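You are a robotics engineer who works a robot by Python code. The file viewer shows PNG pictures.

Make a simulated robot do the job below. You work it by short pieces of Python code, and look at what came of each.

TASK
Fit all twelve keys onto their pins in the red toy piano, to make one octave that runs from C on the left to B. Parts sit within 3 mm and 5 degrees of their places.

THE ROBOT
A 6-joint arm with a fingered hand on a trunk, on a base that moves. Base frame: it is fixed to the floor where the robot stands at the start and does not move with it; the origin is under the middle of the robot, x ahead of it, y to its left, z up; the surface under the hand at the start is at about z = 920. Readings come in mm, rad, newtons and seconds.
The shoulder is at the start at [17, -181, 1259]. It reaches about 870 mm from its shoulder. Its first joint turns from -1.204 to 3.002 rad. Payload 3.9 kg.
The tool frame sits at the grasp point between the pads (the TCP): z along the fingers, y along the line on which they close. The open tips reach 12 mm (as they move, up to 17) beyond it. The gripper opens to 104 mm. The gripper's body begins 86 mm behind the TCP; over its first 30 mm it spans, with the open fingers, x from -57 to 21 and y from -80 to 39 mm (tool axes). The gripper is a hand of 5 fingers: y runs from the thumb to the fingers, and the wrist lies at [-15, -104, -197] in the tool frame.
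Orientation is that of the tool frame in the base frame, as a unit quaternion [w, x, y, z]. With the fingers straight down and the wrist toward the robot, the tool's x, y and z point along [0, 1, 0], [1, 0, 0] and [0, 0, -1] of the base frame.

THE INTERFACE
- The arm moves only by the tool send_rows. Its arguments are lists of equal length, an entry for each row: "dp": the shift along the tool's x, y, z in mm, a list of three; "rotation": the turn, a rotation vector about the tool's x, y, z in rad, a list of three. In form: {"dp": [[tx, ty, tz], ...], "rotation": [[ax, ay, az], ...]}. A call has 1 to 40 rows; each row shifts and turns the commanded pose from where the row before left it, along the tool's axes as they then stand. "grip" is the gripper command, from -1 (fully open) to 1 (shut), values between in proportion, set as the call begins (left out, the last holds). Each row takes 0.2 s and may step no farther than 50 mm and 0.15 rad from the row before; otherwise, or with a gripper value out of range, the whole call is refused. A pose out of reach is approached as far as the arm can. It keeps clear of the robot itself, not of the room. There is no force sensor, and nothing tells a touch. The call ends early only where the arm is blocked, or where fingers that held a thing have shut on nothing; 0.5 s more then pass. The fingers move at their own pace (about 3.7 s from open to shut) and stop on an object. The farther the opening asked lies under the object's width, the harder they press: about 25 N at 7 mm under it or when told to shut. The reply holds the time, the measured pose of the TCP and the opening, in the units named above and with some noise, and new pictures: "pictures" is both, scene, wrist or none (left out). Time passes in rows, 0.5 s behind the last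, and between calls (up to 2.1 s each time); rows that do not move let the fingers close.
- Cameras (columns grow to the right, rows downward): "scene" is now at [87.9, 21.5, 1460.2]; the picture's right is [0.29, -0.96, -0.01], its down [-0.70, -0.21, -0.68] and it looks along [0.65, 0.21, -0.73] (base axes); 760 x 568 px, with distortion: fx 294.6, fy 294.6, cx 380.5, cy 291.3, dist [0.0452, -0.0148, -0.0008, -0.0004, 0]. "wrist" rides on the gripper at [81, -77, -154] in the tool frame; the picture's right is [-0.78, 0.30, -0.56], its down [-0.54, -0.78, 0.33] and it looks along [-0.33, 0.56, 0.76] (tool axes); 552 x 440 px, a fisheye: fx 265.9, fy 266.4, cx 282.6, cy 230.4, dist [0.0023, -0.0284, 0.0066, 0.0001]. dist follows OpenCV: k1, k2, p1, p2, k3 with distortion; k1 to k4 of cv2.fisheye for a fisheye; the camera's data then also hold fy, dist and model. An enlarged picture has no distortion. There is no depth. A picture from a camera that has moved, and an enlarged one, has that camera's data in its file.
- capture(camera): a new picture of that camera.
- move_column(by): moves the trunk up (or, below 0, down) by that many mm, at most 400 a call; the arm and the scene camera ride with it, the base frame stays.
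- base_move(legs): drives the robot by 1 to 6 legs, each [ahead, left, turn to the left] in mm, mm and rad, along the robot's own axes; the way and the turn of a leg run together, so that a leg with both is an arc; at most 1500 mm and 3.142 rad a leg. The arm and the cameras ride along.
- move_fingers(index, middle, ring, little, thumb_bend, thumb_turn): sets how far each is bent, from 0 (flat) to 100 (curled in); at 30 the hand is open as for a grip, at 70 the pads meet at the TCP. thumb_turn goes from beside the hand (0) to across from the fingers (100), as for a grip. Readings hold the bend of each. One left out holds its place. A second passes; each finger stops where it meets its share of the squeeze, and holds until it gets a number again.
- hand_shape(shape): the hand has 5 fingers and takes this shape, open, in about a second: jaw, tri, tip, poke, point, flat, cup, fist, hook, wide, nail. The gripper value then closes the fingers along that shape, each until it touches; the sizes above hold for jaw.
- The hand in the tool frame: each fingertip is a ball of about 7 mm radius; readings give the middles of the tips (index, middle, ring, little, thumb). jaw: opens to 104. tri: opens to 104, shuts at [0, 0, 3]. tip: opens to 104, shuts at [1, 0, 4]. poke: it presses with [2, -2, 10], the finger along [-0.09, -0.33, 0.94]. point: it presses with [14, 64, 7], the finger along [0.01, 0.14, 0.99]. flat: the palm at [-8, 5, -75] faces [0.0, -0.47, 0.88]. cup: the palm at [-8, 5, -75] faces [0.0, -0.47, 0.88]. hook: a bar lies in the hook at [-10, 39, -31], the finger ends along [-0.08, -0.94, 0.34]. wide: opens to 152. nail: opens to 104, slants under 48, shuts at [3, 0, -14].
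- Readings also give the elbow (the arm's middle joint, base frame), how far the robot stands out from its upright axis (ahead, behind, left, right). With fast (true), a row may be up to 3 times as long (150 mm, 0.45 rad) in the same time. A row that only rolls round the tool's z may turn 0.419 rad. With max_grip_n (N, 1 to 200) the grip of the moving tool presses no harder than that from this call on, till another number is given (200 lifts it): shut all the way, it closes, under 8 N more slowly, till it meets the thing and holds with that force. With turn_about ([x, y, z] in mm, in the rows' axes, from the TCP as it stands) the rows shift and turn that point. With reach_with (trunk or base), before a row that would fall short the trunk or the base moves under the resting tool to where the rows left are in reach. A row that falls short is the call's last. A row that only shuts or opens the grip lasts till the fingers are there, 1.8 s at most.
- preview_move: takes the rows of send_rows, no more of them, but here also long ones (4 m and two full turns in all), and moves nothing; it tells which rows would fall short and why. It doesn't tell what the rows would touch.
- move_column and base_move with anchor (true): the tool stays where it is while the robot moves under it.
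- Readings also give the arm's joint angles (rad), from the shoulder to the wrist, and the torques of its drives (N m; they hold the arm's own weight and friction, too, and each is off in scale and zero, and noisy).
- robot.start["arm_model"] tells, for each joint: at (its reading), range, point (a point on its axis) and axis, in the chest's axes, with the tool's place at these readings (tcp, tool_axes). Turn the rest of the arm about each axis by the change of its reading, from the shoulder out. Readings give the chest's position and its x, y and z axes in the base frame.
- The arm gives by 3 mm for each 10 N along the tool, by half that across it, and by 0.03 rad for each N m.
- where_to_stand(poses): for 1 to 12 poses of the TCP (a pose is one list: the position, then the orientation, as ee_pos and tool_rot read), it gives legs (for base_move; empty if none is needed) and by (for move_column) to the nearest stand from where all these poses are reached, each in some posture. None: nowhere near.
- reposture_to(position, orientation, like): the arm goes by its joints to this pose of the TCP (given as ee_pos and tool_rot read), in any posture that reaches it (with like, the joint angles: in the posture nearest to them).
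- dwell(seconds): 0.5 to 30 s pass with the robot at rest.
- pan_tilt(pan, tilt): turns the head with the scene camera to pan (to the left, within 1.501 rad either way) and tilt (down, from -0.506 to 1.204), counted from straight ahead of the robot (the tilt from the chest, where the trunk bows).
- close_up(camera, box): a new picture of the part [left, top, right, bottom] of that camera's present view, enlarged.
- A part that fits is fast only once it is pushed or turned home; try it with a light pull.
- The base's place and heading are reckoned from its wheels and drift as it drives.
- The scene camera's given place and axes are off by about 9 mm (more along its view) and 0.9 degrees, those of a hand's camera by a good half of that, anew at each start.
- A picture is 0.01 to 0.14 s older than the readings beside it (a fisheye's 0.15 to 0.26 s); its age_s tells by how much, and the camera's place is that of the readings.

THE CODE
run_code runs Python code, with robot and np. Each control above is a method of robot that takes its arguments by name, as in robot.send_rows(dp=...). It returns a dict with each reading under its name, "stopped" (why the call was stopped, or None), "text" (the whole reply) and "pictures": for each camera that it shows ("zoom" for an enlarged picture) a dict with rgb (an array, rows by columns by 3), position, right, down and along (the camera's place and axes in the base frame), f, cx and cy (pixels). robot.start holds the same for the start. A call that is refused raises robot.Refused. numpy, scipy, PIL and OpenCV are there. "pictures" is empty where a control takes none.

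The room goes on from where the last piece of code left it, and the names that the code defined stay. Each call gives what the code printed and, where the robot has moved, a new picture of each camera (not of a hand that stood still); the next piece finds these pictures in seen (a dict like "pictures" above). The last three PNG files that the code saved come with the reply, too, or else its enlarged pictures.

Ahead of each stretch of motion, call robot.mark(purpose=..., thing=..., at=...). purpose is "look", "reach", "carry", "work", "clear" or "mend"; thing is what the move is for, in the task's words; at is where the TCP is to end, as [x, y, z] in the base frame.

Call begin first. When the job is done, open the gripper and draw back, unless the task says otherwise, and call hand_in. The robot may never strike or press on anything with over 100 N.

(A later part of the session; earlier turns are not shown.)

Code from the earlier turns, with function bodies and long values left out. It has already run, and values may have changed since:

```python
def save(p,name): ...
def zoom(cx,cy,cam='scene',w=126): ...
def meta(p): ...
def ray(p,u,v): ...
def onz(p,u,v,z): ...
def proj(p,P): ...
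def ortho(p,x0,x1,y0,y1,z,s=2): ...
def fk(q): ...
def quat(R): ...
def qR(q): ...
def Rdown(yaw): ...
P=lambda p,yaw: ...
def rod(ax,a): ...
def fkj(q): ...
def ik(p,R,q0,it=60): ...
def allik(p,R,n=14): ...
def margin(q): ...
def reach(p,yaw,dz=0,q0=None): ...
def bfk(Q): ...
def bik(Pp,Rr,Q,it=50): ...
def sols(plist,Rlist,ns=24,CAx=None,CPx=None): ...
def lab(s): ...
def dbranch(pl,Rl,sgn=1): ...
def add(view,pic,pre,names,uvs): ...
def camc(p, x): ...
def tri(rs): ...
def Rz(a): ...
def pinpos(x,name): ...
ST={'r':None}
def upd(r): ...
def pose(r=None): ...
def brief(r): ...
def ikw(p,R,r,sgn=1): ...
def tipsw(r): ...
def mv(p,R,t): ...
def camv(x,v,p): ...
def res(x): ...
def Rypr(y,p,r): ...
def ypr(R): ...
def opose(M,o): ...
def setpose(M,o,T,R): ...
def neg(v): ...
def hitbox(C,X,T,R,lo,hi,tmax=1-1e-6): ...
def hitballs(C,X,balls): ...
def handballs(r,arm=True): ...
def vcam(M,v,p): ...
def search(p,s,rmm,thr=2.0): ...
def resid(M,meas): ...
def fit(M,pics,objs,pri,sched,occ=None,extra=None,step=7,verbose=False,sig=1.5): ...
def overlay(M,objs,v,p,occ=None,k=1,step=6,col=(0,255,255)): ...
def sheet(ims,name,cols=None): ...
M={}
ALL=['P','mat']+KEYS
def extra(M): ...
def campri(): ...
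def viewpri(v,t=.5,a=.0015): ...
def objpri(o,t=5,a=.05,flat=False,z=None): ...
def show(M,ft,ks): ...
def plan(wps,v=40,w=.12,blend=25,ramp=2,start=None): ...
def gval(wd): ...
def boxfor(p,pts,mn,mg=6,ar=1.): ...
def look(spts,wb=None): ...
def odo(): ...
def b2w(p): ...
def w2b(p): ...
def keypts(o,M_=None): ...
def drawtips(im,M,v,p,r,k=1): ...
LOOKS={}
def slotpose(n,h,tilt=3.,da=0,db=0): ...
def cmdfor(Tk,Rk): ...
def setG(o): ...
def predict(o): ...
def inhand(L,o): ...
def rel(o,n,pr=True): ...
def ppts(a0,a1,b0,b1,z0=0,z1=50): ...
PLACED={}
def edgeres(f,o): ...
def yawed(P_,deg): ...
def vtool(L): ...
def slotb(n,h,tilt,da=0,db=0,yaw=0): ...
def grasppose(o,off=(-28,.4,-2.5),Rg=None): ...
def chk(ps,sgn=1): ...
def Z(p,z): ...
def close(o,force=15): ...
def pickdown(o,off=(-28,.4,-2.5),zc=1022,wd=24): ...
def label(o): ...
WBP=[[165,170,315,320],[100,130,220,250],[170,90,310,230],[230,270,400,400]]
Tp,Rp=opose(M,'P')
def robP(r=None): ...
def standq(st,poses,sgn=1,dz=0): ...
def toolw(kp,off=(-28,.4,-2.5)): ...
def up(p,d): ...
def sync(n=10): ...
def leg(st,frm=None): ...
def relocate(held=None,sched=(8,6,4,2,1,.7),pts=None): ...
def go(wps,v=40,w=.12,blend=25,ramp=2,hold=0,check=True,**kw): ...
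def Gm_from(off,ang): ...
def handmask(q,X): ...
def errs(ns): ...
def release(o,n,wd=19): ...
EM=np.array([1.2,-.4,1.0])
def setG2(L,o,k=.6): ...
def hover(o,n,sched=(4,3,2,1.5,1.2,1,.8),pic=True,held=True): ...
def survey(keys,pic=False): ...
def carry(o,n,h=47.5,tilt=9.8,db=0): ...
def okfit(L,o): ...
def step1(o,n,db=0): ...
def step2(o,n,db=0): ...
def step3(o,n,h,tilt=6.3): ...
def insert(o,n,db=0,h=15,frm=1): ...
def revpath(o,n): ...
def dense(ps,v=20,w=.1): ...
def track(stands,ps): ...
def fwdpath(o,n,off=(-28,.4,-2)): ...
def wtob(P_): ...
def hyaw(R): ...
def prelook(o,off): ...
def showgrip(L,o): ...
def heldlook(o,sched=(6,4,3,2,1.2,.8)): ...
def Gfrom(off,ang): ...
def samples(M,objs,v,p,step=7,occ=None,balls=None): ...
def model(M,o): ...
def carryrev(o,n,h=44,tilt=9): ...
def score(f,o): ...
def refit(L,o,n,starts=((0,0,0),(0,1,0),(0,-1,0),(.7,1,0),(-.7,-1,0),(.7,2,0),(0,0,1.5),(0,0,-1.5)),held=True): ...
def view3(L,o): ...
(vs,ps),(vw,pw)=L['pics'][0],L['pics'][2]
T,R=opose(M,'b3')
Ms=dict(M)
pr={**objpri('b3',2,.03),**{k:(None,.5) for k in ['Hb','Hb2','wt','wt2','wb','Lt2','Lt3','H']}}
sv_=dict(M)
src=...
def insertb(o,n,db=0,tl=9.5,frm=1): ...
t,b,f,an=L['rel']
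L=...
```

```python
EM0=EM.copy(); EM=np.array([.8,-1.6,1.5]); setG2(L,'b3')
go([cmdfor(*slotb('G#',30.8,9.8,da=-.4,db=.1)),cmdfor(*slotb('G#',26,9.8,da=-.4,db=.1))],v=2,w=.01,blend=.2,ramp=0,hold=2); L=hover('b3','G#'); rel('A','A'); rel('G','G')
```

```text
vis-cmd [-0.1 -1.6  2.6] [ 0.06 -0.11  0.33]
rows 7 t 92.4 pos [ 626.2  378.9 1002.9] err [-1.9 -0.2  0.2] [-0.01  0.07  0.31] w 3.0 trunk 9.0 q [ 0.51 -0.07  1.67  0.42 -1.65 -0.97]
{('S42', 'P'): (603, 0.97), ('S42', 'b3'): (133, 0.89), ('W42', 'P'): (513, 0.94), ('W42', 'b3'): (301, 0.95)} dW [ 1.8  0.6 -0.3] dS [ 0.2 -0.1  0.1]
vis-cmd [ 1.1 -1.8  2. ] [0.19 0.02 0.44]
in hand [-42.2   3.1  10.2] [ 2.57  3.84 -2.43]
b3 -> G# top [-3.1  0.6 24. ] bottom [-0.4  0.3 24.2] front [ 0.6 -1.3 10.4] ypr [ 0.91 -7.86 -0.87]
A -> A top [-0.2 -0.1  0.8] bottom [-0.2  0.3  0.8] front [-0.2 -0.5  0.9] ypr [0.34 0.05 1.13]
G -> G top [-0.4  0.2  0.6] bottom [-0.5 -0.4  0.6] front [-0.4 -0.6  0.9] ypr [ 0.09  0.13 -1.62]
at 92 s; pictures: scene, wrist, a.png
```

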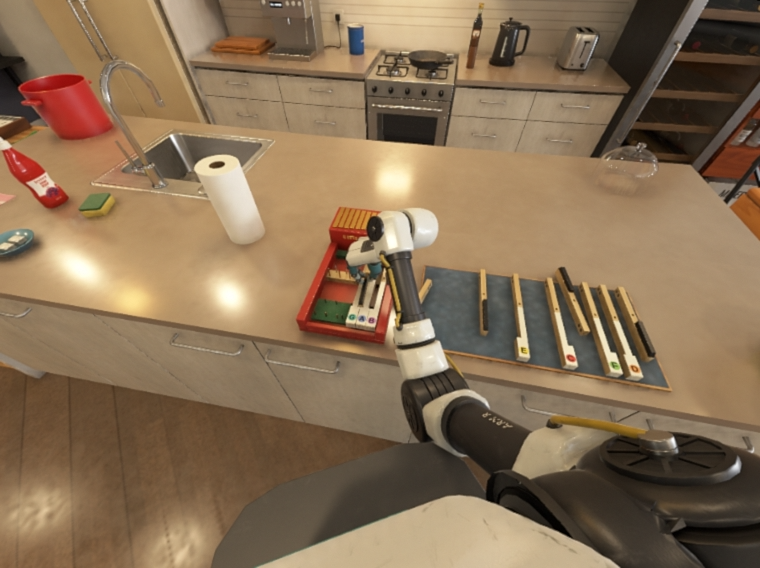

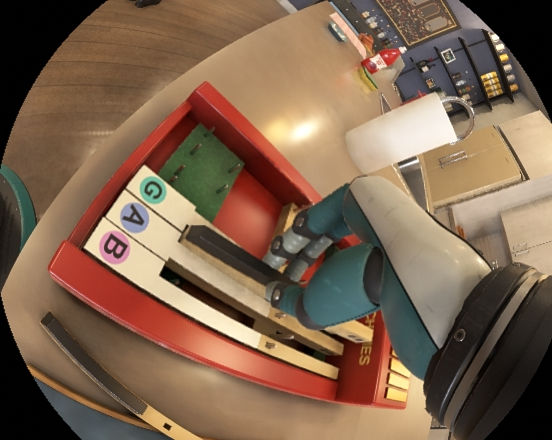

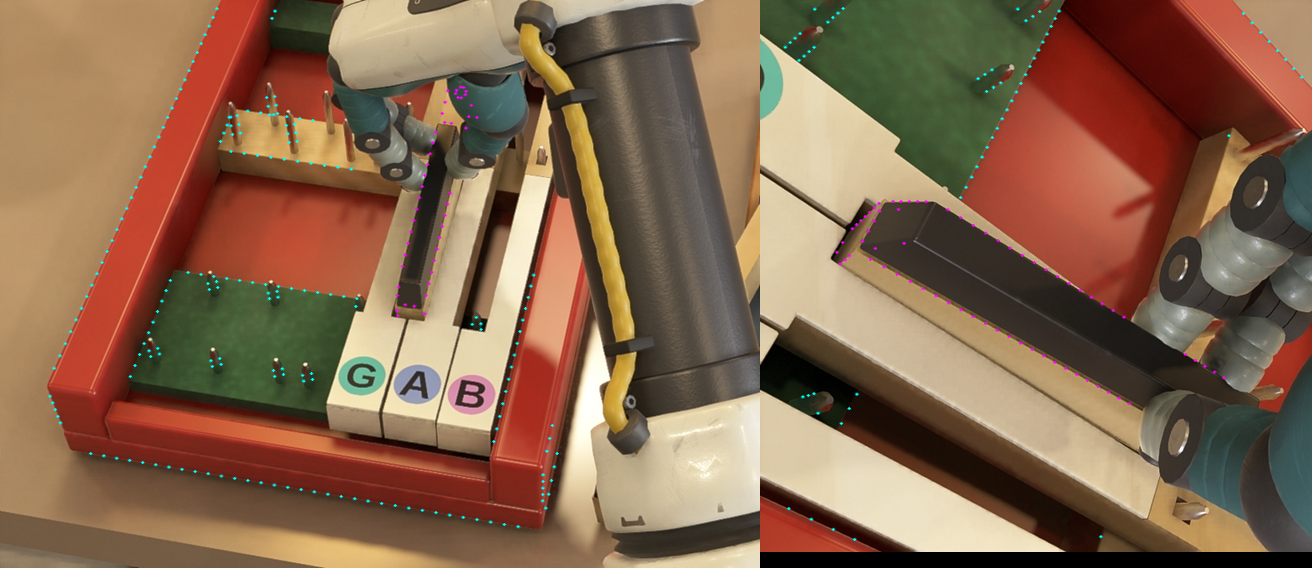

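```python
p0,R0=ST['cmd']
go([(p0+Rp@[0,.7,0],Rz(np.radians(-1.6))@R0)],v=1,w=.012,ramp=0,hold=3); L=hover('b3','G#')
```

```text
rows 6 t 93.7 pos [ 627.   378.8 1002.6] err [-1.2 -0.9 -0.1] [0.05 0.31 0.41] w 2.8 trunk 9.0 q [ 0.51 -0.08  1.68  0.4  -1.64 -0.95]
{('S43', 'P'): (600, 0.97), ('S43', 'b3'): (139, 0.93), ('W43', 'P'): (515, 0.93), ('W43', 'b3'): (305, 0.93)} dW [ 0.1  1.  -0.8] dS [ 0.2 -0.1  0.1]
vis-cmd [ 1.2 -2.4  1.8] [0.22 0.31 0.54]
in hand [-42.2   3.1  10.5] [ 3.14  3.3  -2.27]
b3 -> G# top [-2.9 -0.1 23.8] bottom [-0.1 -0.4 24. ] front [ 0.9 -0.4  9.7] ypr [-0.03 -8.12 -0.8 ]
at 94 s; pictures: scene, wrist, a.png
```

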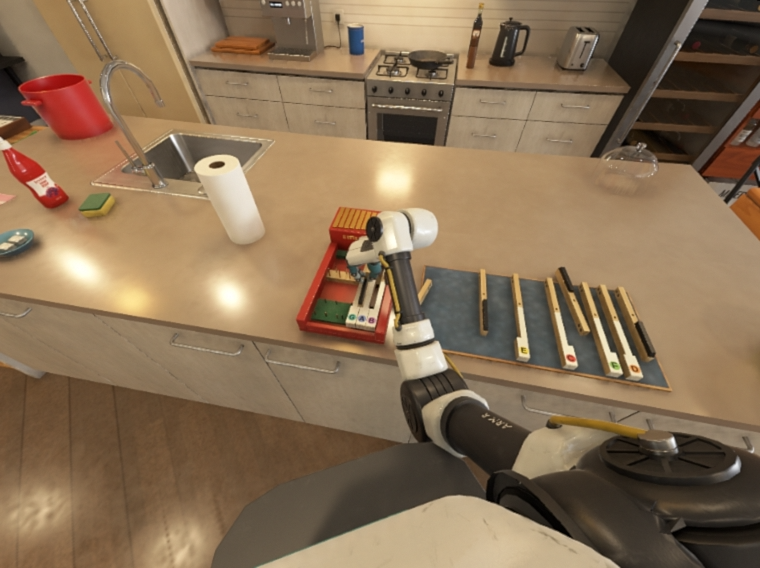

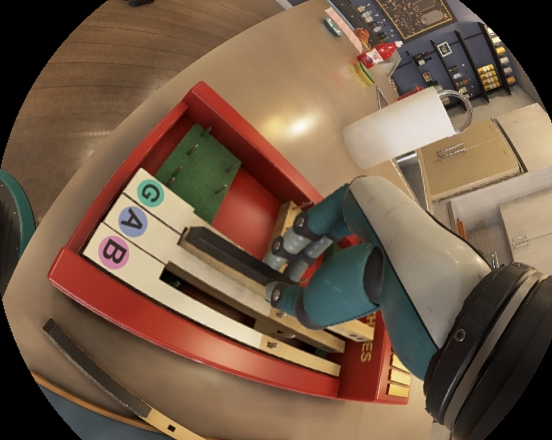

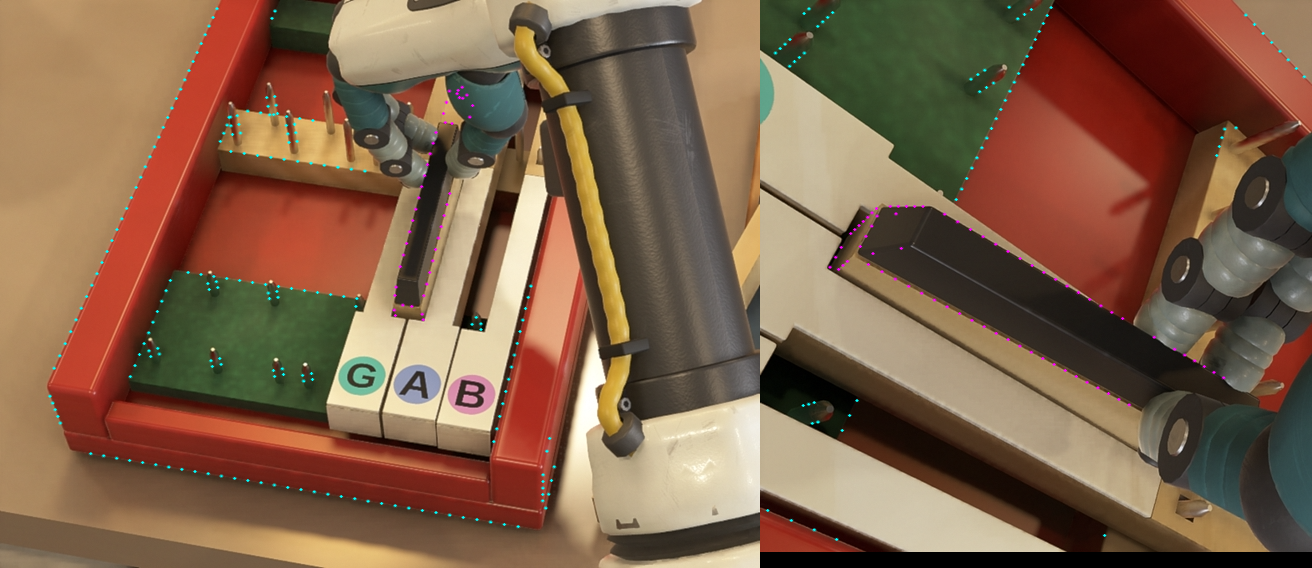

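```python
setG('b3')
go([cmdfor(*slotb('G#',17,7.7,da=-.2,db=-.1)),cmdfor(*slotb('G#',9,4,da=0,db=-.1))],v=3,w=.025,blend=2,ramp=1,hold=1); L=hover('b3','G#'); t,b,f,an=L['rel']
if b[2]<13 and f[2]<6 and max(abs(b[1]),abs(f[1]))<1.3: L=release('b3','G#')
```

```text
rows 7 t 95.2 pos [630.3 379.3 992. ] err [ 0.3 -0.1  0.9] [-0.01  0.02  0.1 ] w 2.8 trunk 9.0 q [ 0.53 -0.05  1.61  0.47 -1.64 -0.91]
{('S44', 'P'): (640, 0.96), ('S44', 'b3'): (130, 0.81), ('W44', 'P'): (469, 0.96), ('W44', 'b3'): (238, 0.87)} dW [-1.4  0.1 -0. ] dS [ 0.1 -0.3  0.2]
vis-cmd [ 1.2 -1.8  1.8] [ 0.11 -0.62  0.14]
in hand [-42.3   3.   10.6] [ 3.42  2.95 -2.68]
b3 -> G# top [-1.3  0.5  9.9] bottom [ 0.5  0.3 10. ] front [0.9 0.5 0.6] ypr [-0.1  -5.28 -0.59]
w 20.3 None
{('S45', 'P'): (633, 0.97), ('S45', 'b3'): (90, 0.69), ('W45', 'P'): (472, 0.95), ('W45', 'b3'): (150, 0.77)} dW [0.9 0.5 0.1] dS [ 0.2 -0.2  0.1]
b3 -> G# top [-3.5 -1.4  1.7] bottom [-3.4 -1.4  1.7] front [-3.4 -1.9  1.1] ypr [ 0.27 -0.3   0.  ]
at 97 s; pictures: scene, wrist, a.png
```

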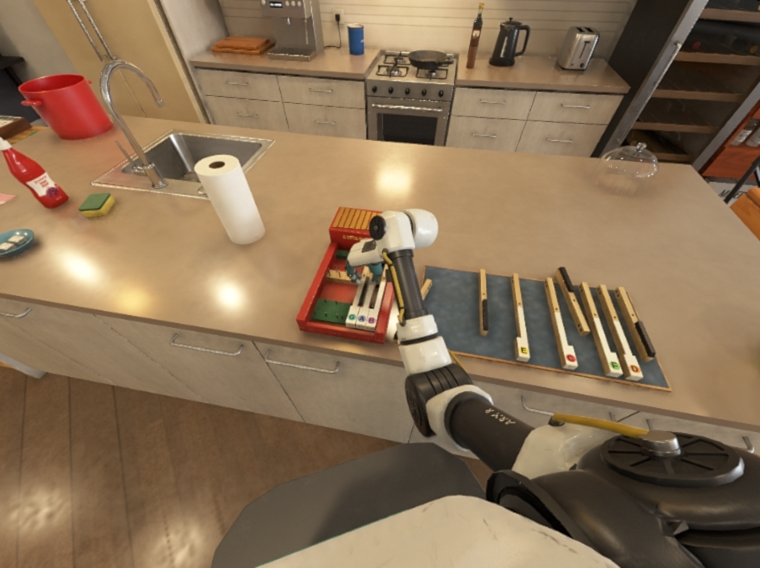

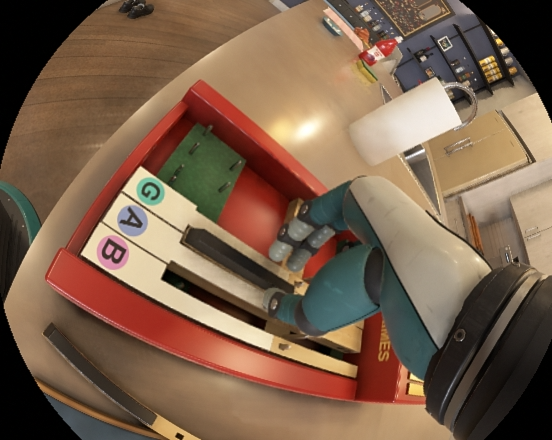

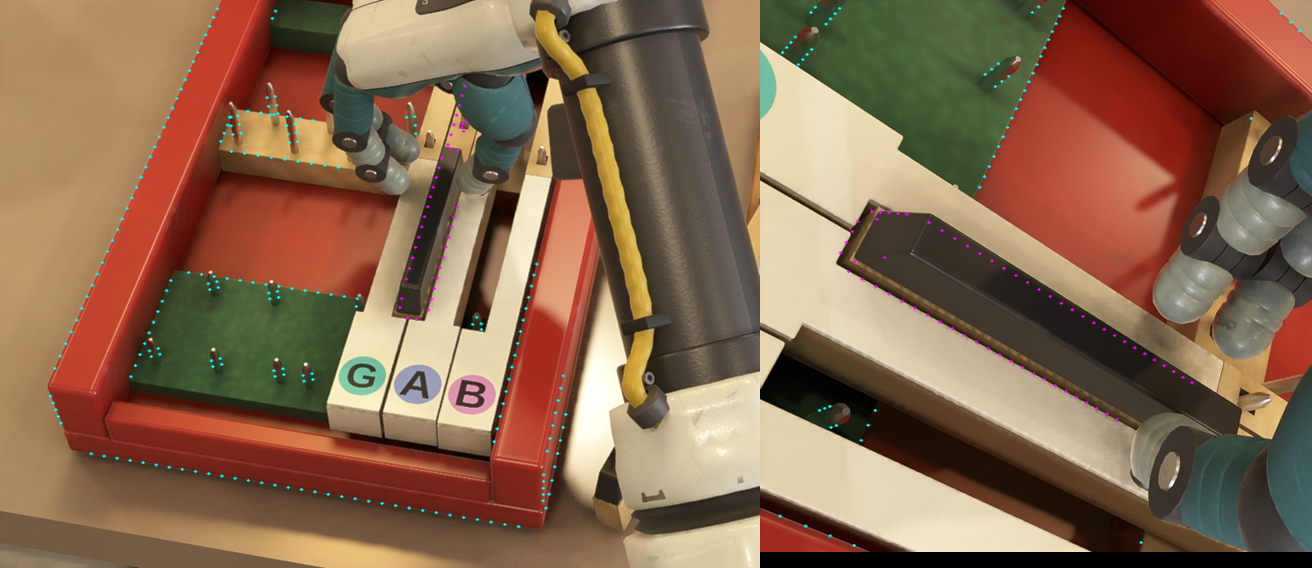

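```python
s1=open('lib1.py').read()
s1=s1.replace("            e((-Lf,-w,-H),(-Lf,w,-H),w=.4,r=.001); e((-Lt3,-wb,0),(-Lt3,wb,0),neg(X_),w=.6)\n",
"            low=o in PLACED or o in LOW\n            if not low: e((-Lf,-w,-H),(-Lf,w,-H),w=.4,r=.001); e((-Lt3,-wb,0),(-Lt3,wb,0),neg(X_),w=.6)\n")
s1=s1.replace("e((-Lf,s*w,0),(-Lf,s*w,-H),w=.4)\n                e((-Lt3,s*wb,0),(-Lt,s*wb,0),(0,s,-1),w=.7); ","e((-Lf,s*w,0),(-Lf,s*w,-H),w=.001 if low else .4)\n                e((-Lt3,s*wb,0),(-Lt,s*wb,0),(0,s,-1),w=.001 if low else .7); ")
s1=s1.replace("ok&=sc_*2>.25*ppm","ok&=(sc_*2>.25*ppm)&(E[idx,10]>.01)")
open('lib1.py','w').write(s1); exec(s1); LOW=set()
def release(o,n,wd=19):
    robot.mark(purpose='clear',thing=label(o),at=(ST['cmd'][0]+[0,0,35]).tolist())
    r=upd(robot.send_rows(dp=[[0,0,0]]*2,rotation=[[0,0,0]]*2,grip=gval(wd))); print('w',r['grip_width'],r['stopped'])
    setpose(M,o,*slotb(n,.5,0)); PLACED[o]=n; return hover(o,n,sched=(1.5,1.2,1,.8,.6),held=False)
setpose(M,'b3',*slotb('G#',.5,0)); f=fit(M,L['pics'],['b3'],{**objpri('b3',2,.02),'b3.rol':(0,.003)},[1.5,1,.8,.6],occ=ALL); print(f['st']); rel('b3','G#')
OFB=(-46,.8,8.3)
gp,Rg=grasppose('b4',OFB); p0,R0=ST['cmd']; y0,y1=hyaw(R0),hyaw(Rg); robot.mark(purpose='reach',thing='black key',at=gp.tolist())
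r=go([(Z(p0,1025),R0),((Z(p0,1025)+Z(gp,1012))/2,Rdown((y0+y1)/2)),(Z(gp,1012),Rg),(gp+[0,0,20],Rg)],v=28,w=.125,blend=[14,30,16],ramp=2,hold=2,grip=gval(22))
L=prelook('b4',OFB)
L2=look([ppts(-160,115,-90,0,10,35)],[]); pr={**viewpri(L2['sv'],1,.002)}
for k in PLACED: pr.update(objpri(k,.5,.005))
f=fit(M,L2['pics'],ALL,pr,[1.5,1,.8,.6]); print(f['st']); rel('b3','G#')
sheet([L2['pics'][0][1]['rgb'],drawtips(overlay(M,['b4'],*L['pics'][1],ALL,step=12),M,*L['pics'][1],L['r'])],'a.png')
```

```text
{('S45', 'b3'): (95, 0.94), ('W45', 'b3'): (115, 0.97)}
b3 -> G# top [-0.9  0.   0.3] bottom [-0.9  0.   0.3] front [-0.9  0.3  0.2] ypr [-0.15 -0.05  0.  ]
rows 31 t 103.0 pos [ 662.9 -160.6  980.7] err [-0.6 -1.   1.7] [0.12 0.34 0.15] w 21.5 trunk 9.0 q [ 0.6   0.65  0.96 -0.13 -1.65  1.53]
hand at [-43.6   0.7  31.7] [-0.39  0.25  0.01] {('W46', 'b4'): (338, 0.57)}
vis-cmd [-2.4 -0.2  3.3]
{('S47', 'P'): (606, 0.97), ('S47', 'mat'): (44, 0.98), ('S47', 'G'): (169, 0.95), ('S47', 'A'): (257, 0.98), ('S47', 'B'): (227, 0.99), ('S47', 'b1'): (203, 1.0), ('S47', 'b3'): (99, 0.93)}
b3 -> G# top [-1.   0.1  0.3] bottom [-1.   0.1  0.3] front [-1.   0.4  0.2] ypr [-0.18 -0.05 -0.01]
at 103 s; pictures: scene, wrist, a.png
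```

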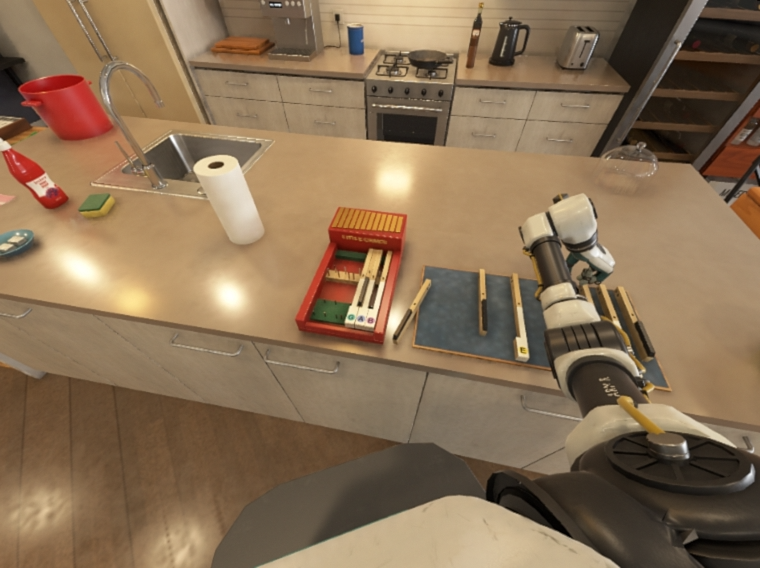

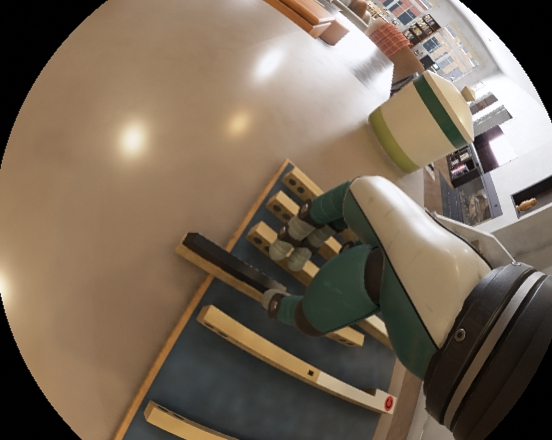

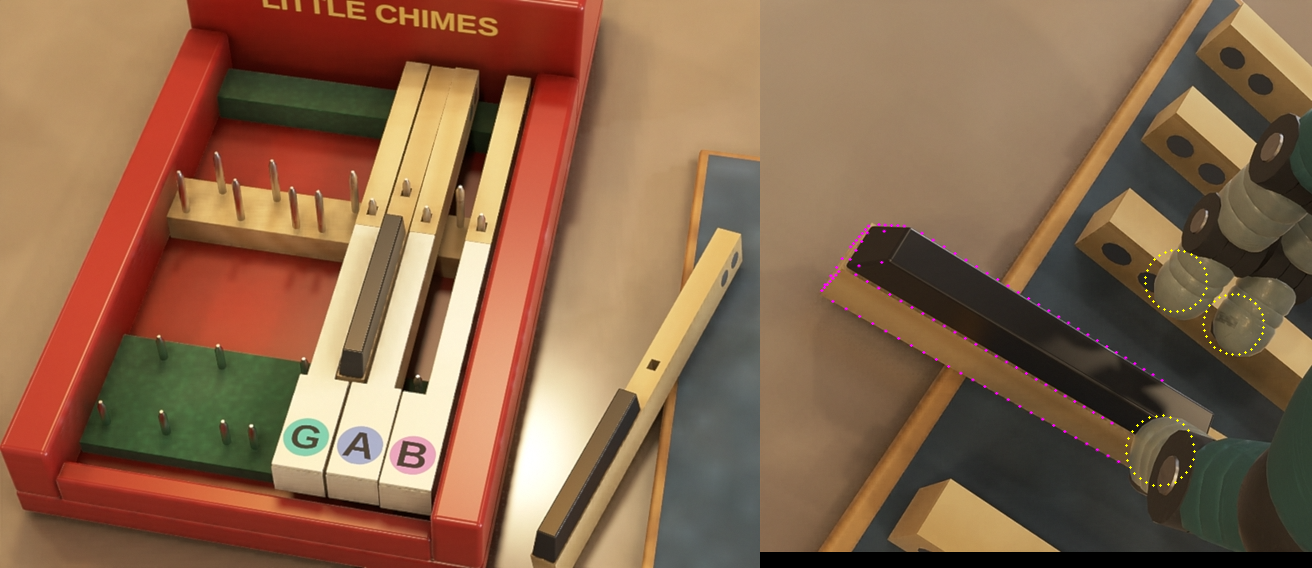

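```python
src=r'''
def close(o,force=15,flat=True):
    r=upd(robot.send_rows(dp=[[0,0,0]],rotation=[[0,0,0]],grip=1,max_grip_n=force)); print('w',r['grip_width'],[r['fingertips'][i] for i in (0,1,4)])
    L=look([keypts(o)],WBP); pr={**viewpri(L['sv'],1.5,.003),**viewpri(L['wv'],2,.005),**objpri(o,2,.03)}
    if flat: pr[o+'.z']=(None,.5); pr[o+'.pit']=(None,.004)
    f=fit(M,L['pics'],ALL,pr,[4,3,2,1.5,1,.7]); L['f']=f; L['ih']=inhand(L,o); print('in hand',*L['ih'],{k:v for k,v in f['st'].items() if k[1]==o}); setG(o)
    return L
'''
open('lib14.py','w').write(src); exec(src)
r=go([(gp-L['e']*[.9,.5,.42],Rg)],v=8,ramp=1); L=close('b4'); showgrip(L,'b4')
```

```text
rows 4 t 104.2 pos [ 665.7 -160.7  955.7] err [ 0.  -1.  -1.9] [0.12 0.34 0.15] w 21.5 trunk 9.0 q [ 0.6   0.62  0.89 -0.15 -1.58  1.55]
w 6.0 [[9.5, 7.2, 4.5], [-8.7, 8.1, 3.9], [0.1, -11.8, 3.5]]
in hand [-45.5   1.5   7. ] [ 0.53  0.15 -2.23] {('W48', 'b4'): (343, 0.76)}
at 106 s; pictures: scene, wrist, a.png
```

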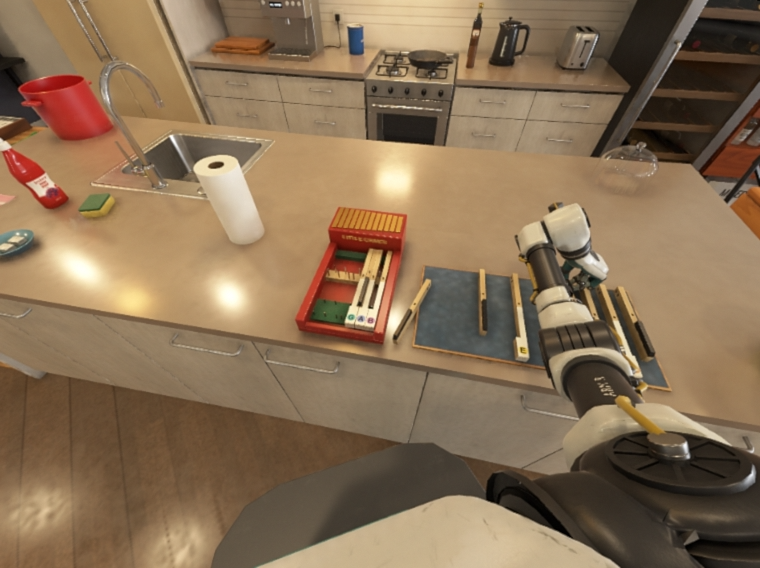

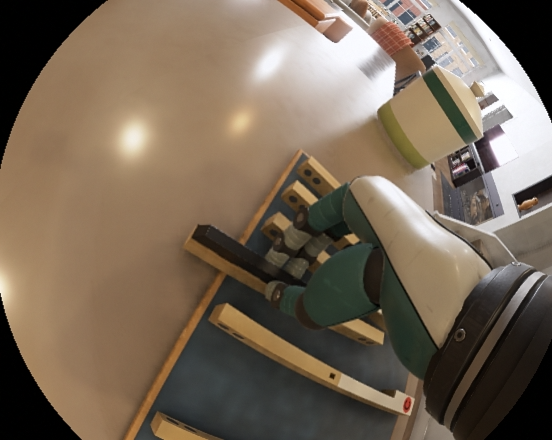

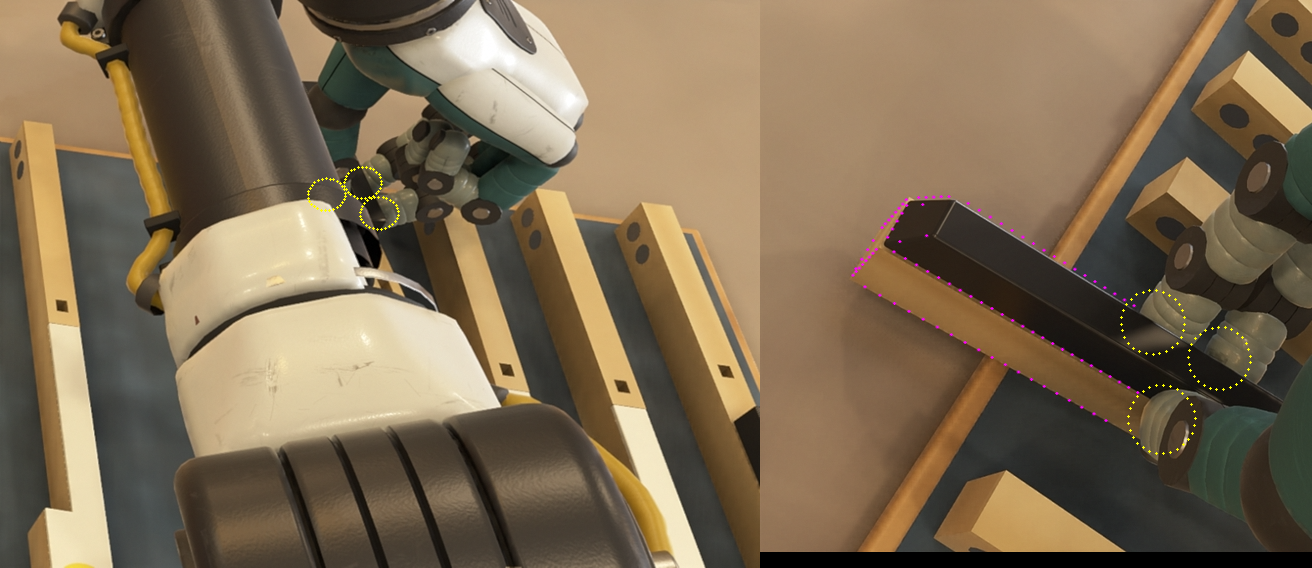

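```python
EM=np.array([1.,-1.6,1.5])
Gfrom([-45.5,1.8,7.3],[.6,1.8,-1.5])
r=carryrev('b4','A#',h=45,tilt=9.5); L=hover('b4','A#',sched=(5,4,3,2,1.5,1.2,1,.8)); refit(L,'b4','A#'); view3(L,'b4'); rel('A','A'); rel('B','B')
```

```text
rows 35 t 112.9 pos [ 619.9  350.8 1021.6] err [-1.3 -0.9  2.5] [-0.21  0.15 -0.08] w 6.1 trunk 9.0 q [ 0.5   0.    1.76  0.51 -1.74 -0.93]
{('S49', 'P'): (823, 0.97), ('S49', 'b4'): (209, 0.97), ('W49', 'P'): (482, 0.94), ('W49', 'b4'): (329, 0.94)} dW [0.7 0.7 0.1] dS [ 0.2 -0.1 -0.1]
vis-cmd [ 0.3 -2.2  2.7] [-0.12  0.14  0.11]
in hand [-45.6   2.3   6.9] [ 1.79  1.73 -1.43]
b4 -> A# top [-3.6 -0.  46.3] bottom [-0.3 -0.  46.6] front [ 1.1 -2.4 29.9] ypr [ 1.34 -9.46 -0.29]
{('S49', 'P'): (825, 0.97), ('S49', 'b4'): (209, 0.97), ('W49', 'P'): (482, 0.92), ('W49', 'b4'): (329, 0.94)}
vis-cmd [ 0.3 -2.2  2.7] [-0.12  0.13  0.1 ]
in hand [-45.6   2.4   6.7] [ 1.81  1.78 -1.41]
b4 -> A# top [-3.7 -0.  46.3] bottom [-0.4 -0.  46.6] front [ 1.  -2.4 30. ] ypr [ 1.35 -9.42 -0.27]
A -> A top [-0.2 -0.   0.7] bottom [-0.2  0.   0.7] front [-0.2 -0.5  0.7] ypr [ 0.22 -0.    0.21]
B -> B top [-1.  -0.4  0.7] bottom [-1.1 -0.5  0.7] front [-1.1 -0.8  1.2] ypr [ 0.15  0.24 -0.31]
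at 113 s; pictures: scene, wrist, a.png
```

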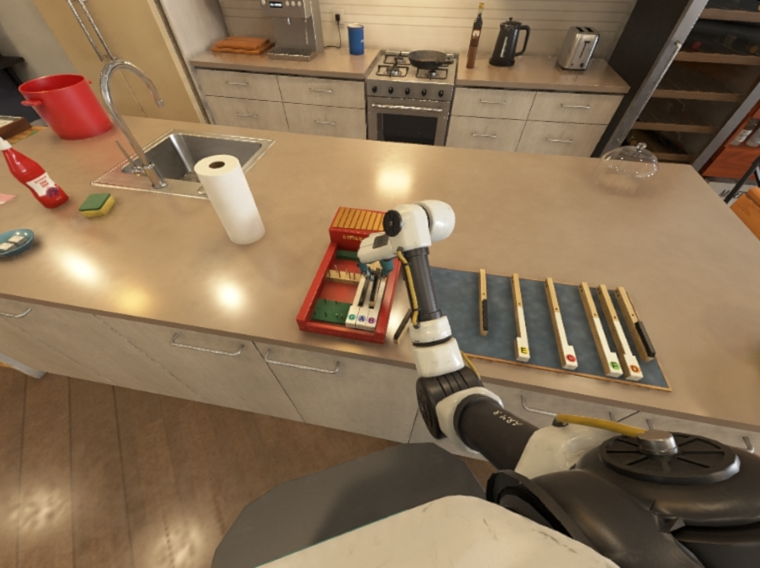

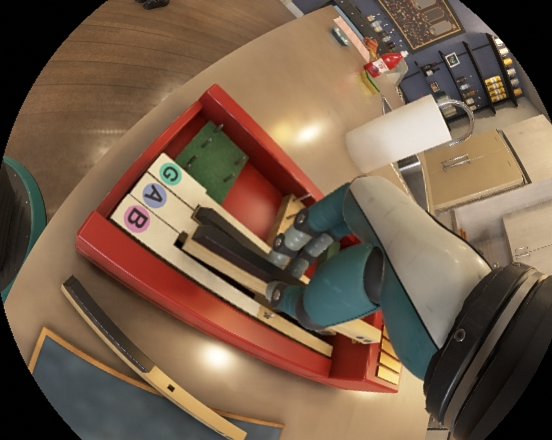

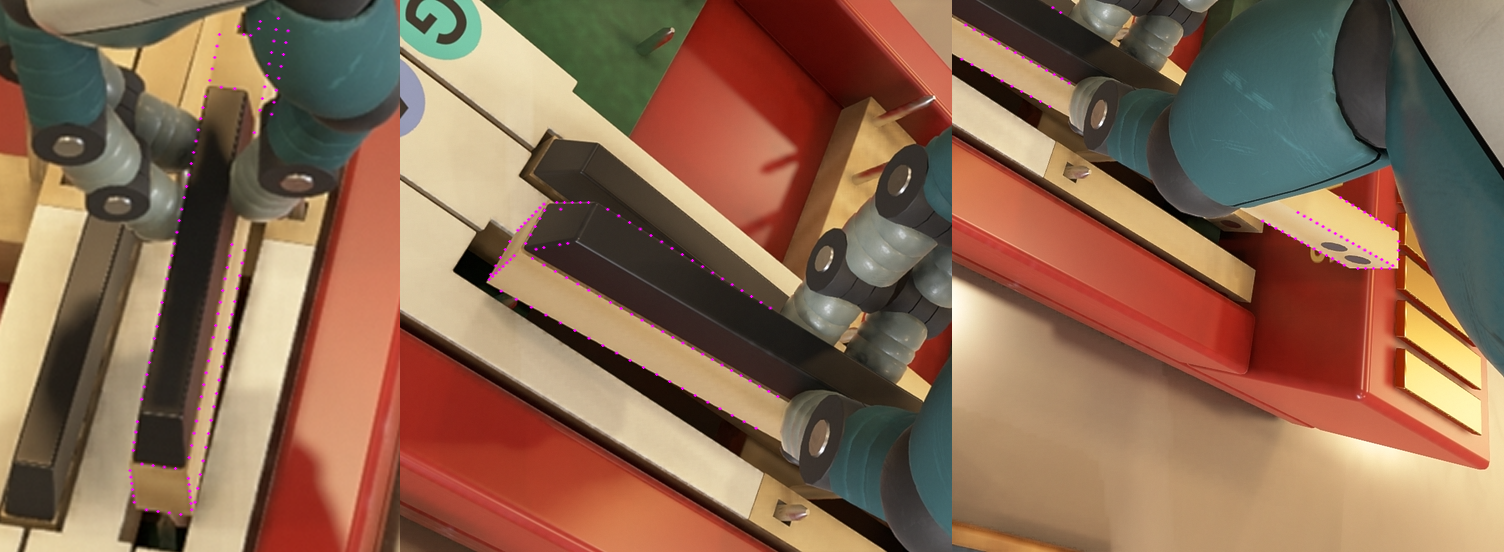

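```python
src=r'''
def release(o,n,wd=19,shift=0):
    robot.mark(purpose='clear',thing=label(o),at=(ST['cmd'][0]+[0,0,35]).tolist())
    if shift:
        r=upd(robot.send_rows(dp=[[0,0,0],[0,shift/2,0],[0,shift/2,0],[0,0,0],[0,0,0]],rotation=[[0,0,0]]*5,grip=gval(wd))); p,R=ST['cmd']; ST['cmd']=(p+R@[0,shift,0],R)
    else: r=upd(robot.send_rows(dp=[[0,0,0]]*2,rotation=[[0,0,0]]*2,grip=gval(wd)))
    print('w',r['grip_width'],r['stopped'],[r['fingertips'][i] for i in (0,1,4)])
    setpose(M,o,*slotb(n,.5,0)); PLACED[o]=n; return hover(o,n,sched=(1.5,1.2,1,.8,.6),held=False)
def insertb(o,n,db=0,tl=9.8,frm=1,end=(9,4),wd=19,shift=0):
    L=LOOKS[ST['n']]
    if frm<=1:
        go([cmdfor(*slotb(n,min(L['rel'][1][2],23+115.5*np.sin(np.radians(tl))),tl,da=-.2,db=db)),cmdfor(*slotb(n,31.3,tl,da=-.2,db=db*.5))],v=4,w=.012,blend=.5,ramp=1,hold=2); L=hover(o,n); t,b,f,an=L['rel']
        if not(okfit(L,o) and max(abs(b[1]),abs(f[1]))<1.8 and abs(b[0])<2.5 and abs(an[1]+tl)<1.): print('HALT 1'); return L
    if frm<=2:
        go([cmdfor(*slotb(n,30.3,tl,da=-.4)),cmdfor(*slotb(n,24,tl,da=-.4))],v=2.5,w=.012,blend=.2,ramp=0,hold=2); L=hover(o,n); t,b,f,an=L['rel']
        if not(okfit(L,o) and b[2]<27 and (f[2]<8.2 or abs(f[1])<.6) and max(abs(b[1]),abs(f[1]))<1.3): print('HALT 2'); return L
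    go([cmdfor(*slotb(n,19,8.3,da=-.3)),cmdfor(*slotb(n,*end,da=-.1))],v=3,w=.025,blend=2,ramp=1,hold=1); L=hover(o,n); t,b,f,an=L['rel']
    if not(b[2]<end[0]+3.5 and f[2]<6 and max(abs(b[1]),abs(f[1]))<1.3): print('HALT 3'); return L
    return release(o,n,wd,shift)
'''
open('lib13.py','w').write(src); exec(src)
L=insertb('b4','A#',db=-.4,end=(15,6.5),wd=14,shift=-1.5)
```

```text
rows 8 t 114.6 pos [ 618.8  351.7 1006.4] err [-2.2 -0.6  2.2] [-0.06  0.21 -0.01] w 6.1 trunk 9.0 q [ 0.47 -0.    1.75  0.49 -1.68 -0.94]
{('S50', 'P'): (772, 0.98), ('S50', 'b4'): (175, 0.85), ('W50', 'P'): (446, 0.93), ('W50', 'b4'): (305, 0.94)} dW [-0.   1.8 -0.2] dS [ 0.1 -0.2 -0.1]
vis-cmd [ 0.2 -1.7  2.4] [0.06 0.15 0.25]
in hand [-45.6   2.7   6. ] [ 1.97  2.1  -1.3 ]
b4 -> A# top [-4.2 -0.1 31.9] bottom [-0.9 -0.1 32.2] front [ 0.5 -0.6 15.4] ypr [ 0.3  -9.49  0.11]
rows 6 t 115.9 pos [621.6 352.4 997.9] err [ 0.6 -0.2  1.6] [ 0.13  0.16 -0.01] w 6.1 trunk 9.0 q [ 0.46 -0.01  1.74  0.47 -1.66 -0.96]
{('S51', 'P'): (767, 0.98), ('S51', 'b4'): (152, 0.89), ('W51', 'P'): (424, 0.9), ('W51', 'b4'): (243, 0.95)} dW [-0.5  1.5 -1.5] dS [ 0.1 -0.   0.1]
vis-cmd [ 1.2 -0.9  1.5] [0.29 0.16 0.01]
in hand [-45.7   2.2   7.1] [ 1.96  2.67 -2.94]
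b4 -> A# top [-2.9  0.9 21.9] bottom [ 0.3  0.4 22.2] front [1.6 0.7 5.9] ypr [-0.19 -9.22 -1.45]
rows 5 t 117.1 pos [619.9 351.  992.1] err [-1.6 -0.7  0.5] [ 0.    0.08 -0.01] w 6.1 trunk 9.0 q [ 0.47  0.02  1.71  0.55 -1.65 -0.93]
{('S52', 'P'): (788, 0.96), ('S52', 'b4'): (128, 0.77), ('W52', 'P'): (369, 0.89), ('W52', 'b4'): (234, 0.89)} dW [-1.   0.9 -1.5] dS [ 0.  -0.2  0.1]
vis-cmd [ 0.3 -1.8  2.5] [ 0.2  -0.44  0.31]
in hand [-45.6   2.3   6.8] [ 2.09  0.46 -2.61]
b4 -> A# top [-3.3 -0.3 18.5] bottom [-0.1 -0.2 18.8] front [ 1.3 -0.6  2.4] ypr [ 0.25 -9.32  0.33]
HALT 3
at 117 s; pictures: scene, wrist, a.png
```

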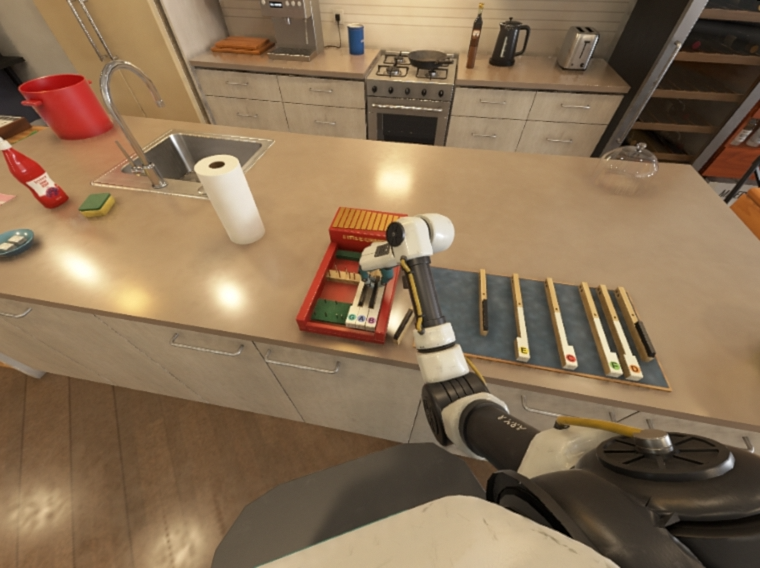

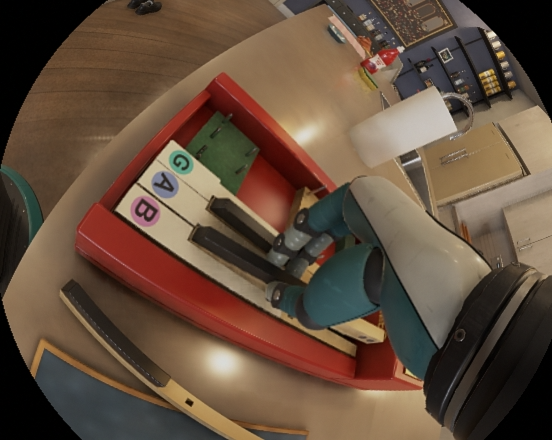

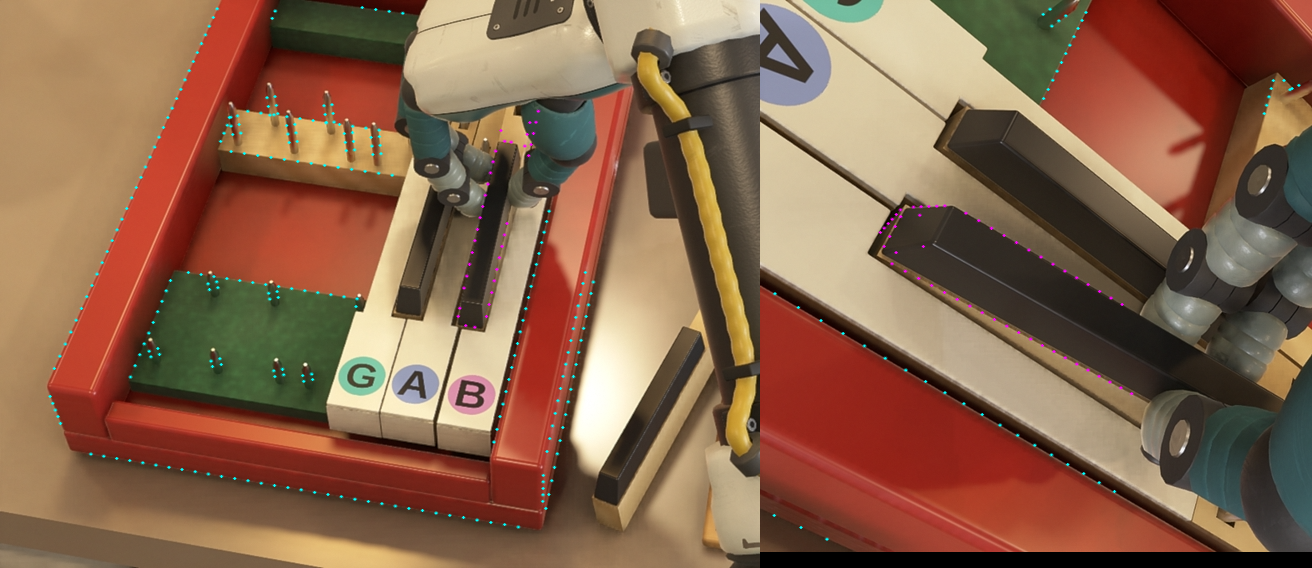

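```python
L=release('b4','A#',14,-1.2)
for k in PLACED: rel(k,PLACED[k])
```

```text
w 15.4 None [[9.2, 13.8, 3.6], [-8.6, 13.8, 3.9], [-0.1, -15.6, 3.4]]
{('S53', 'P'): (790, 0.97), ('S53', 'b4'): (79, 0.84), ('W53', 'P'): (357, 0.85), ('W53', 'b4'): (39, 0.46)} dW [0.6 1.  0.4] dS [ 0.1 -0.1  0.1]
b4 -> A# top [-0.6 -0.7  0.7] bottom [-0.4 -0.7  0.7] front [-0.4  0.9 -0.2] ypr [-0.87 -0.5   0.  ]
A -> A top [-0.2  0.   0.7] bottom [-0.2 -0.4  0.7] front [-0.2 -0.1  1. ] ypr [-0.1   0.15 -1.05]
G -> G top [-0.4  0.2  0.7] bottom [-0.4 -0.3  0.7] front [-0.4 -0.5  1. ] ypr [ 0.06  0.16 -1.4 ]
B -> B top [-1.  -0.5  0.7] bottom [-1.  -0.8  0.7] front [-1.  -0.8  1.1] ypr [ 0.02  0.17 -1.  ]
b3 -> G# top [-1.   0.3  0.3] bottom [-1.   0.3  0.3] front [-1.   0.3  0.2] ypr [-0.01 -0.02  0.02]
b4 -> A# top [-0.6 -0.7  0.7] bottom [-0.4 -0.7  0.7] front [-0.4  0.9 -0.2] ypr [-0.87 -0.5   0.  ]
at 119 s; pictures: scene, wrist, a.png
```

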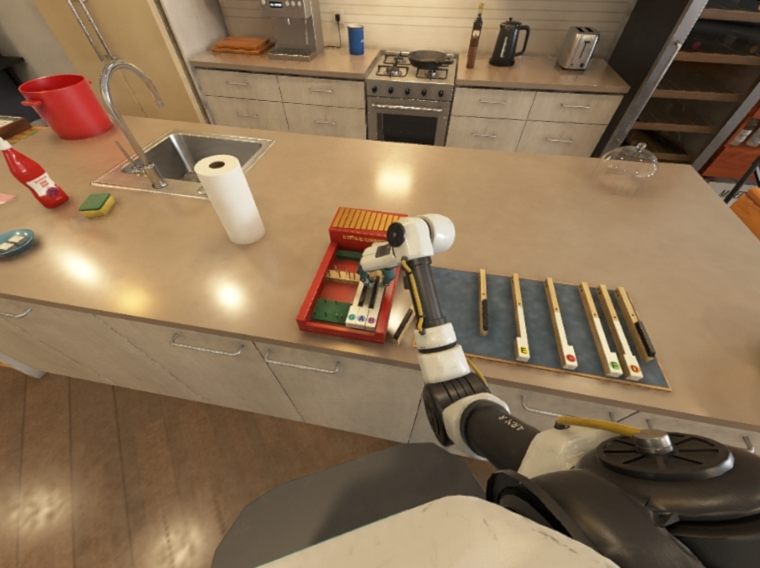

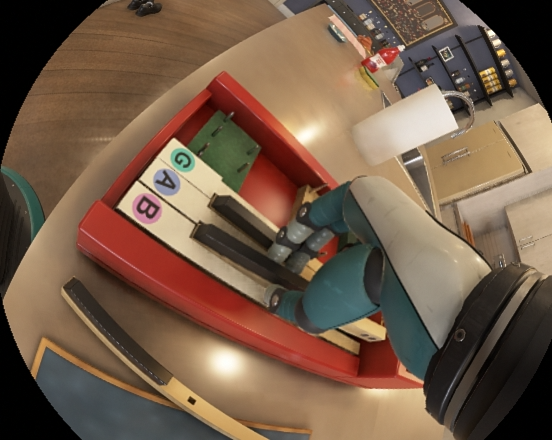

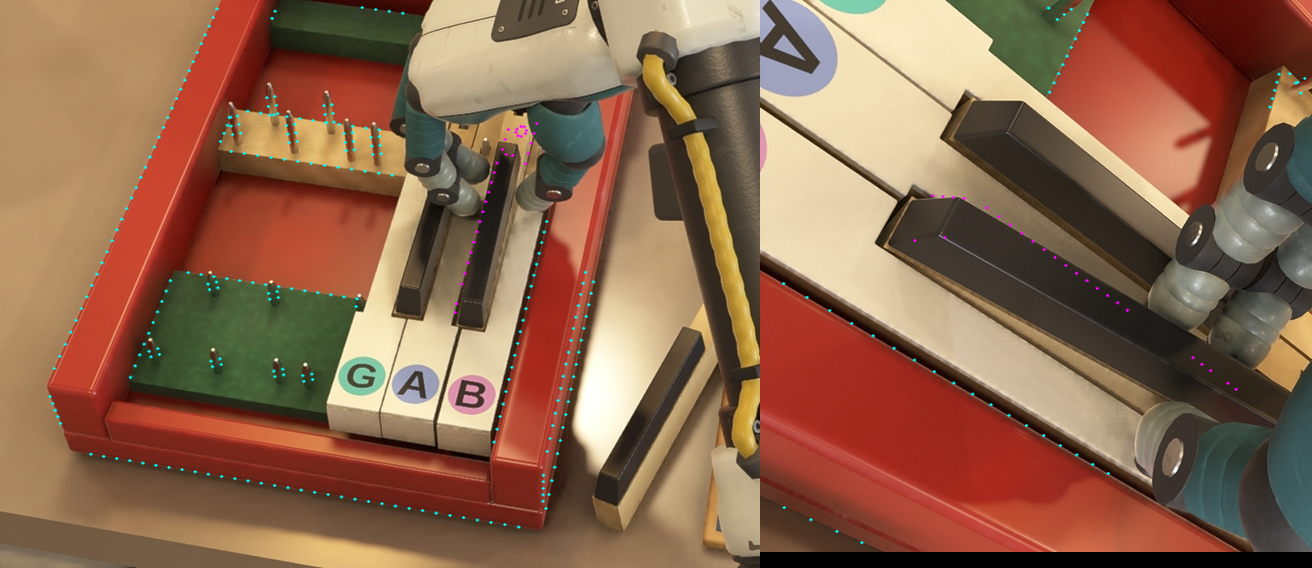

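```python
PLACED.pop('b4'); LOW.add('b4'); setpose(M,'b4',*slotb('A#',18.8,9.3))
pr={**viewpri(L['wv'],1.5,.004),**objpri('b4',2,.02),'b4.rol':(0,.01)}
L=look([ppts(-168,35,-115,55,-15,50),ppts(-60,130,-110,110,0,50)],WBP); pr={**viewpri(L['wv'],1.5,.004),**objpri('b4',2,.02),'b4.rol':(0,.01)}
f=fit(M,L['pics'],['P','b4']+list(PLACED),pr,[2,1.5,1,.8],occ=ALL); print(f['st']); rel('b4','A#'); print(inhand(L,'b4')); view3(L,'b4')
```

```text
{('S54', 'P'): (789, 0.95), ('S54', 'b4'): (96, 0.73), ('S54', 'A'): (146, 0.9), ('S54', 'G'): (135, 0.82), ('S54', 'B'): (221, 0.96), ('S54', 'b3'): (47, 0.91), ('W54', 'P'): (361, 0.84), ('W54', 'b4'): (119, 0.97), ('W54', 'A'): (265, 0.96), ('W54', 'G'): (275, 0.98), ('W54', 'B'): (383, 0.97), ('W54', 'b3'): (76, 1.0)}
b4 -> A# top [-2.9 -0.1 17.1] bottom [ 0.4  0.  17.3] front [ 1.8 -0.   0.8] ypr [ 0.04 -9.39  0.46]
(array([-46. ,   0. ,   6.3]), array([ 2.04, -0.16, -2.53]))
at 119 s; pictures: a.png
```

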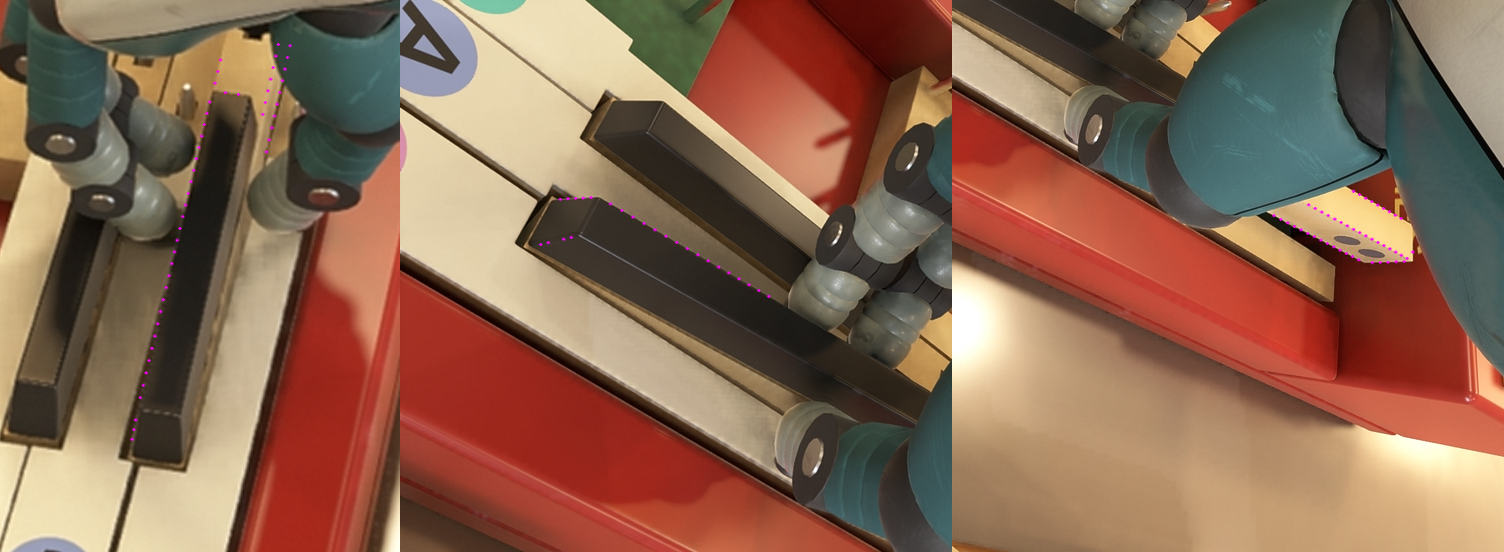

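```python
Tk,Rk=opose(M,'b4'); c0=inhand(L,'b4')[0]; p0,R0=ST['cmd']; kp=lambda x:(p0+Rk@(np.array(x)-c0),R0)
robot.mark(purpose='work',thing='black key',at=kp([0,-13.8,5.4])[0].tolist())
r=go([kp([-42,0,27]),kp([-14,-5,27]),kp([1.5,-13.8,22]),kp([-1,-13.8,5.4])],v=8,blend=[6,8,5],ramp=2,hold=2)
setpose(M,'b4',*slotb('A#',.5,0)); PLACED['b4']='A#'; L=hover('b4','A#',sched=(1.5,1.2,1,.8,.6),held=False); view3(L,'b4')
```

```text
rows 15 t 121.9 pos [662.5 329.9 997.3] err [-0.7 -0.2 -0.6] [ 0.01  0.19 -0.01] w 15.4 trunk 9.0 q [ 0.57  0.11  1.55  0.64 -1.61 -0.96]
{('S55', 'P'): (951, 0.97), ('S55', 'b4'): (121, 0.96), ('W55', 'P'): (460, 0.62), ('W55', 'b4'): (83, 0.58)} dW [ 0.5  0.7 -2.4] dS [ 0.1 -0.2 -0.1]
b4 -> A# top [ 1.9  0.6 -1.4] bottom [ 1.9  0.6 -1.4] front [ 1.9  1.  -1.5] ypr [-0.24 -0.02 -0.02]
at 122 s; pictures: scene, wrist, a.png
```

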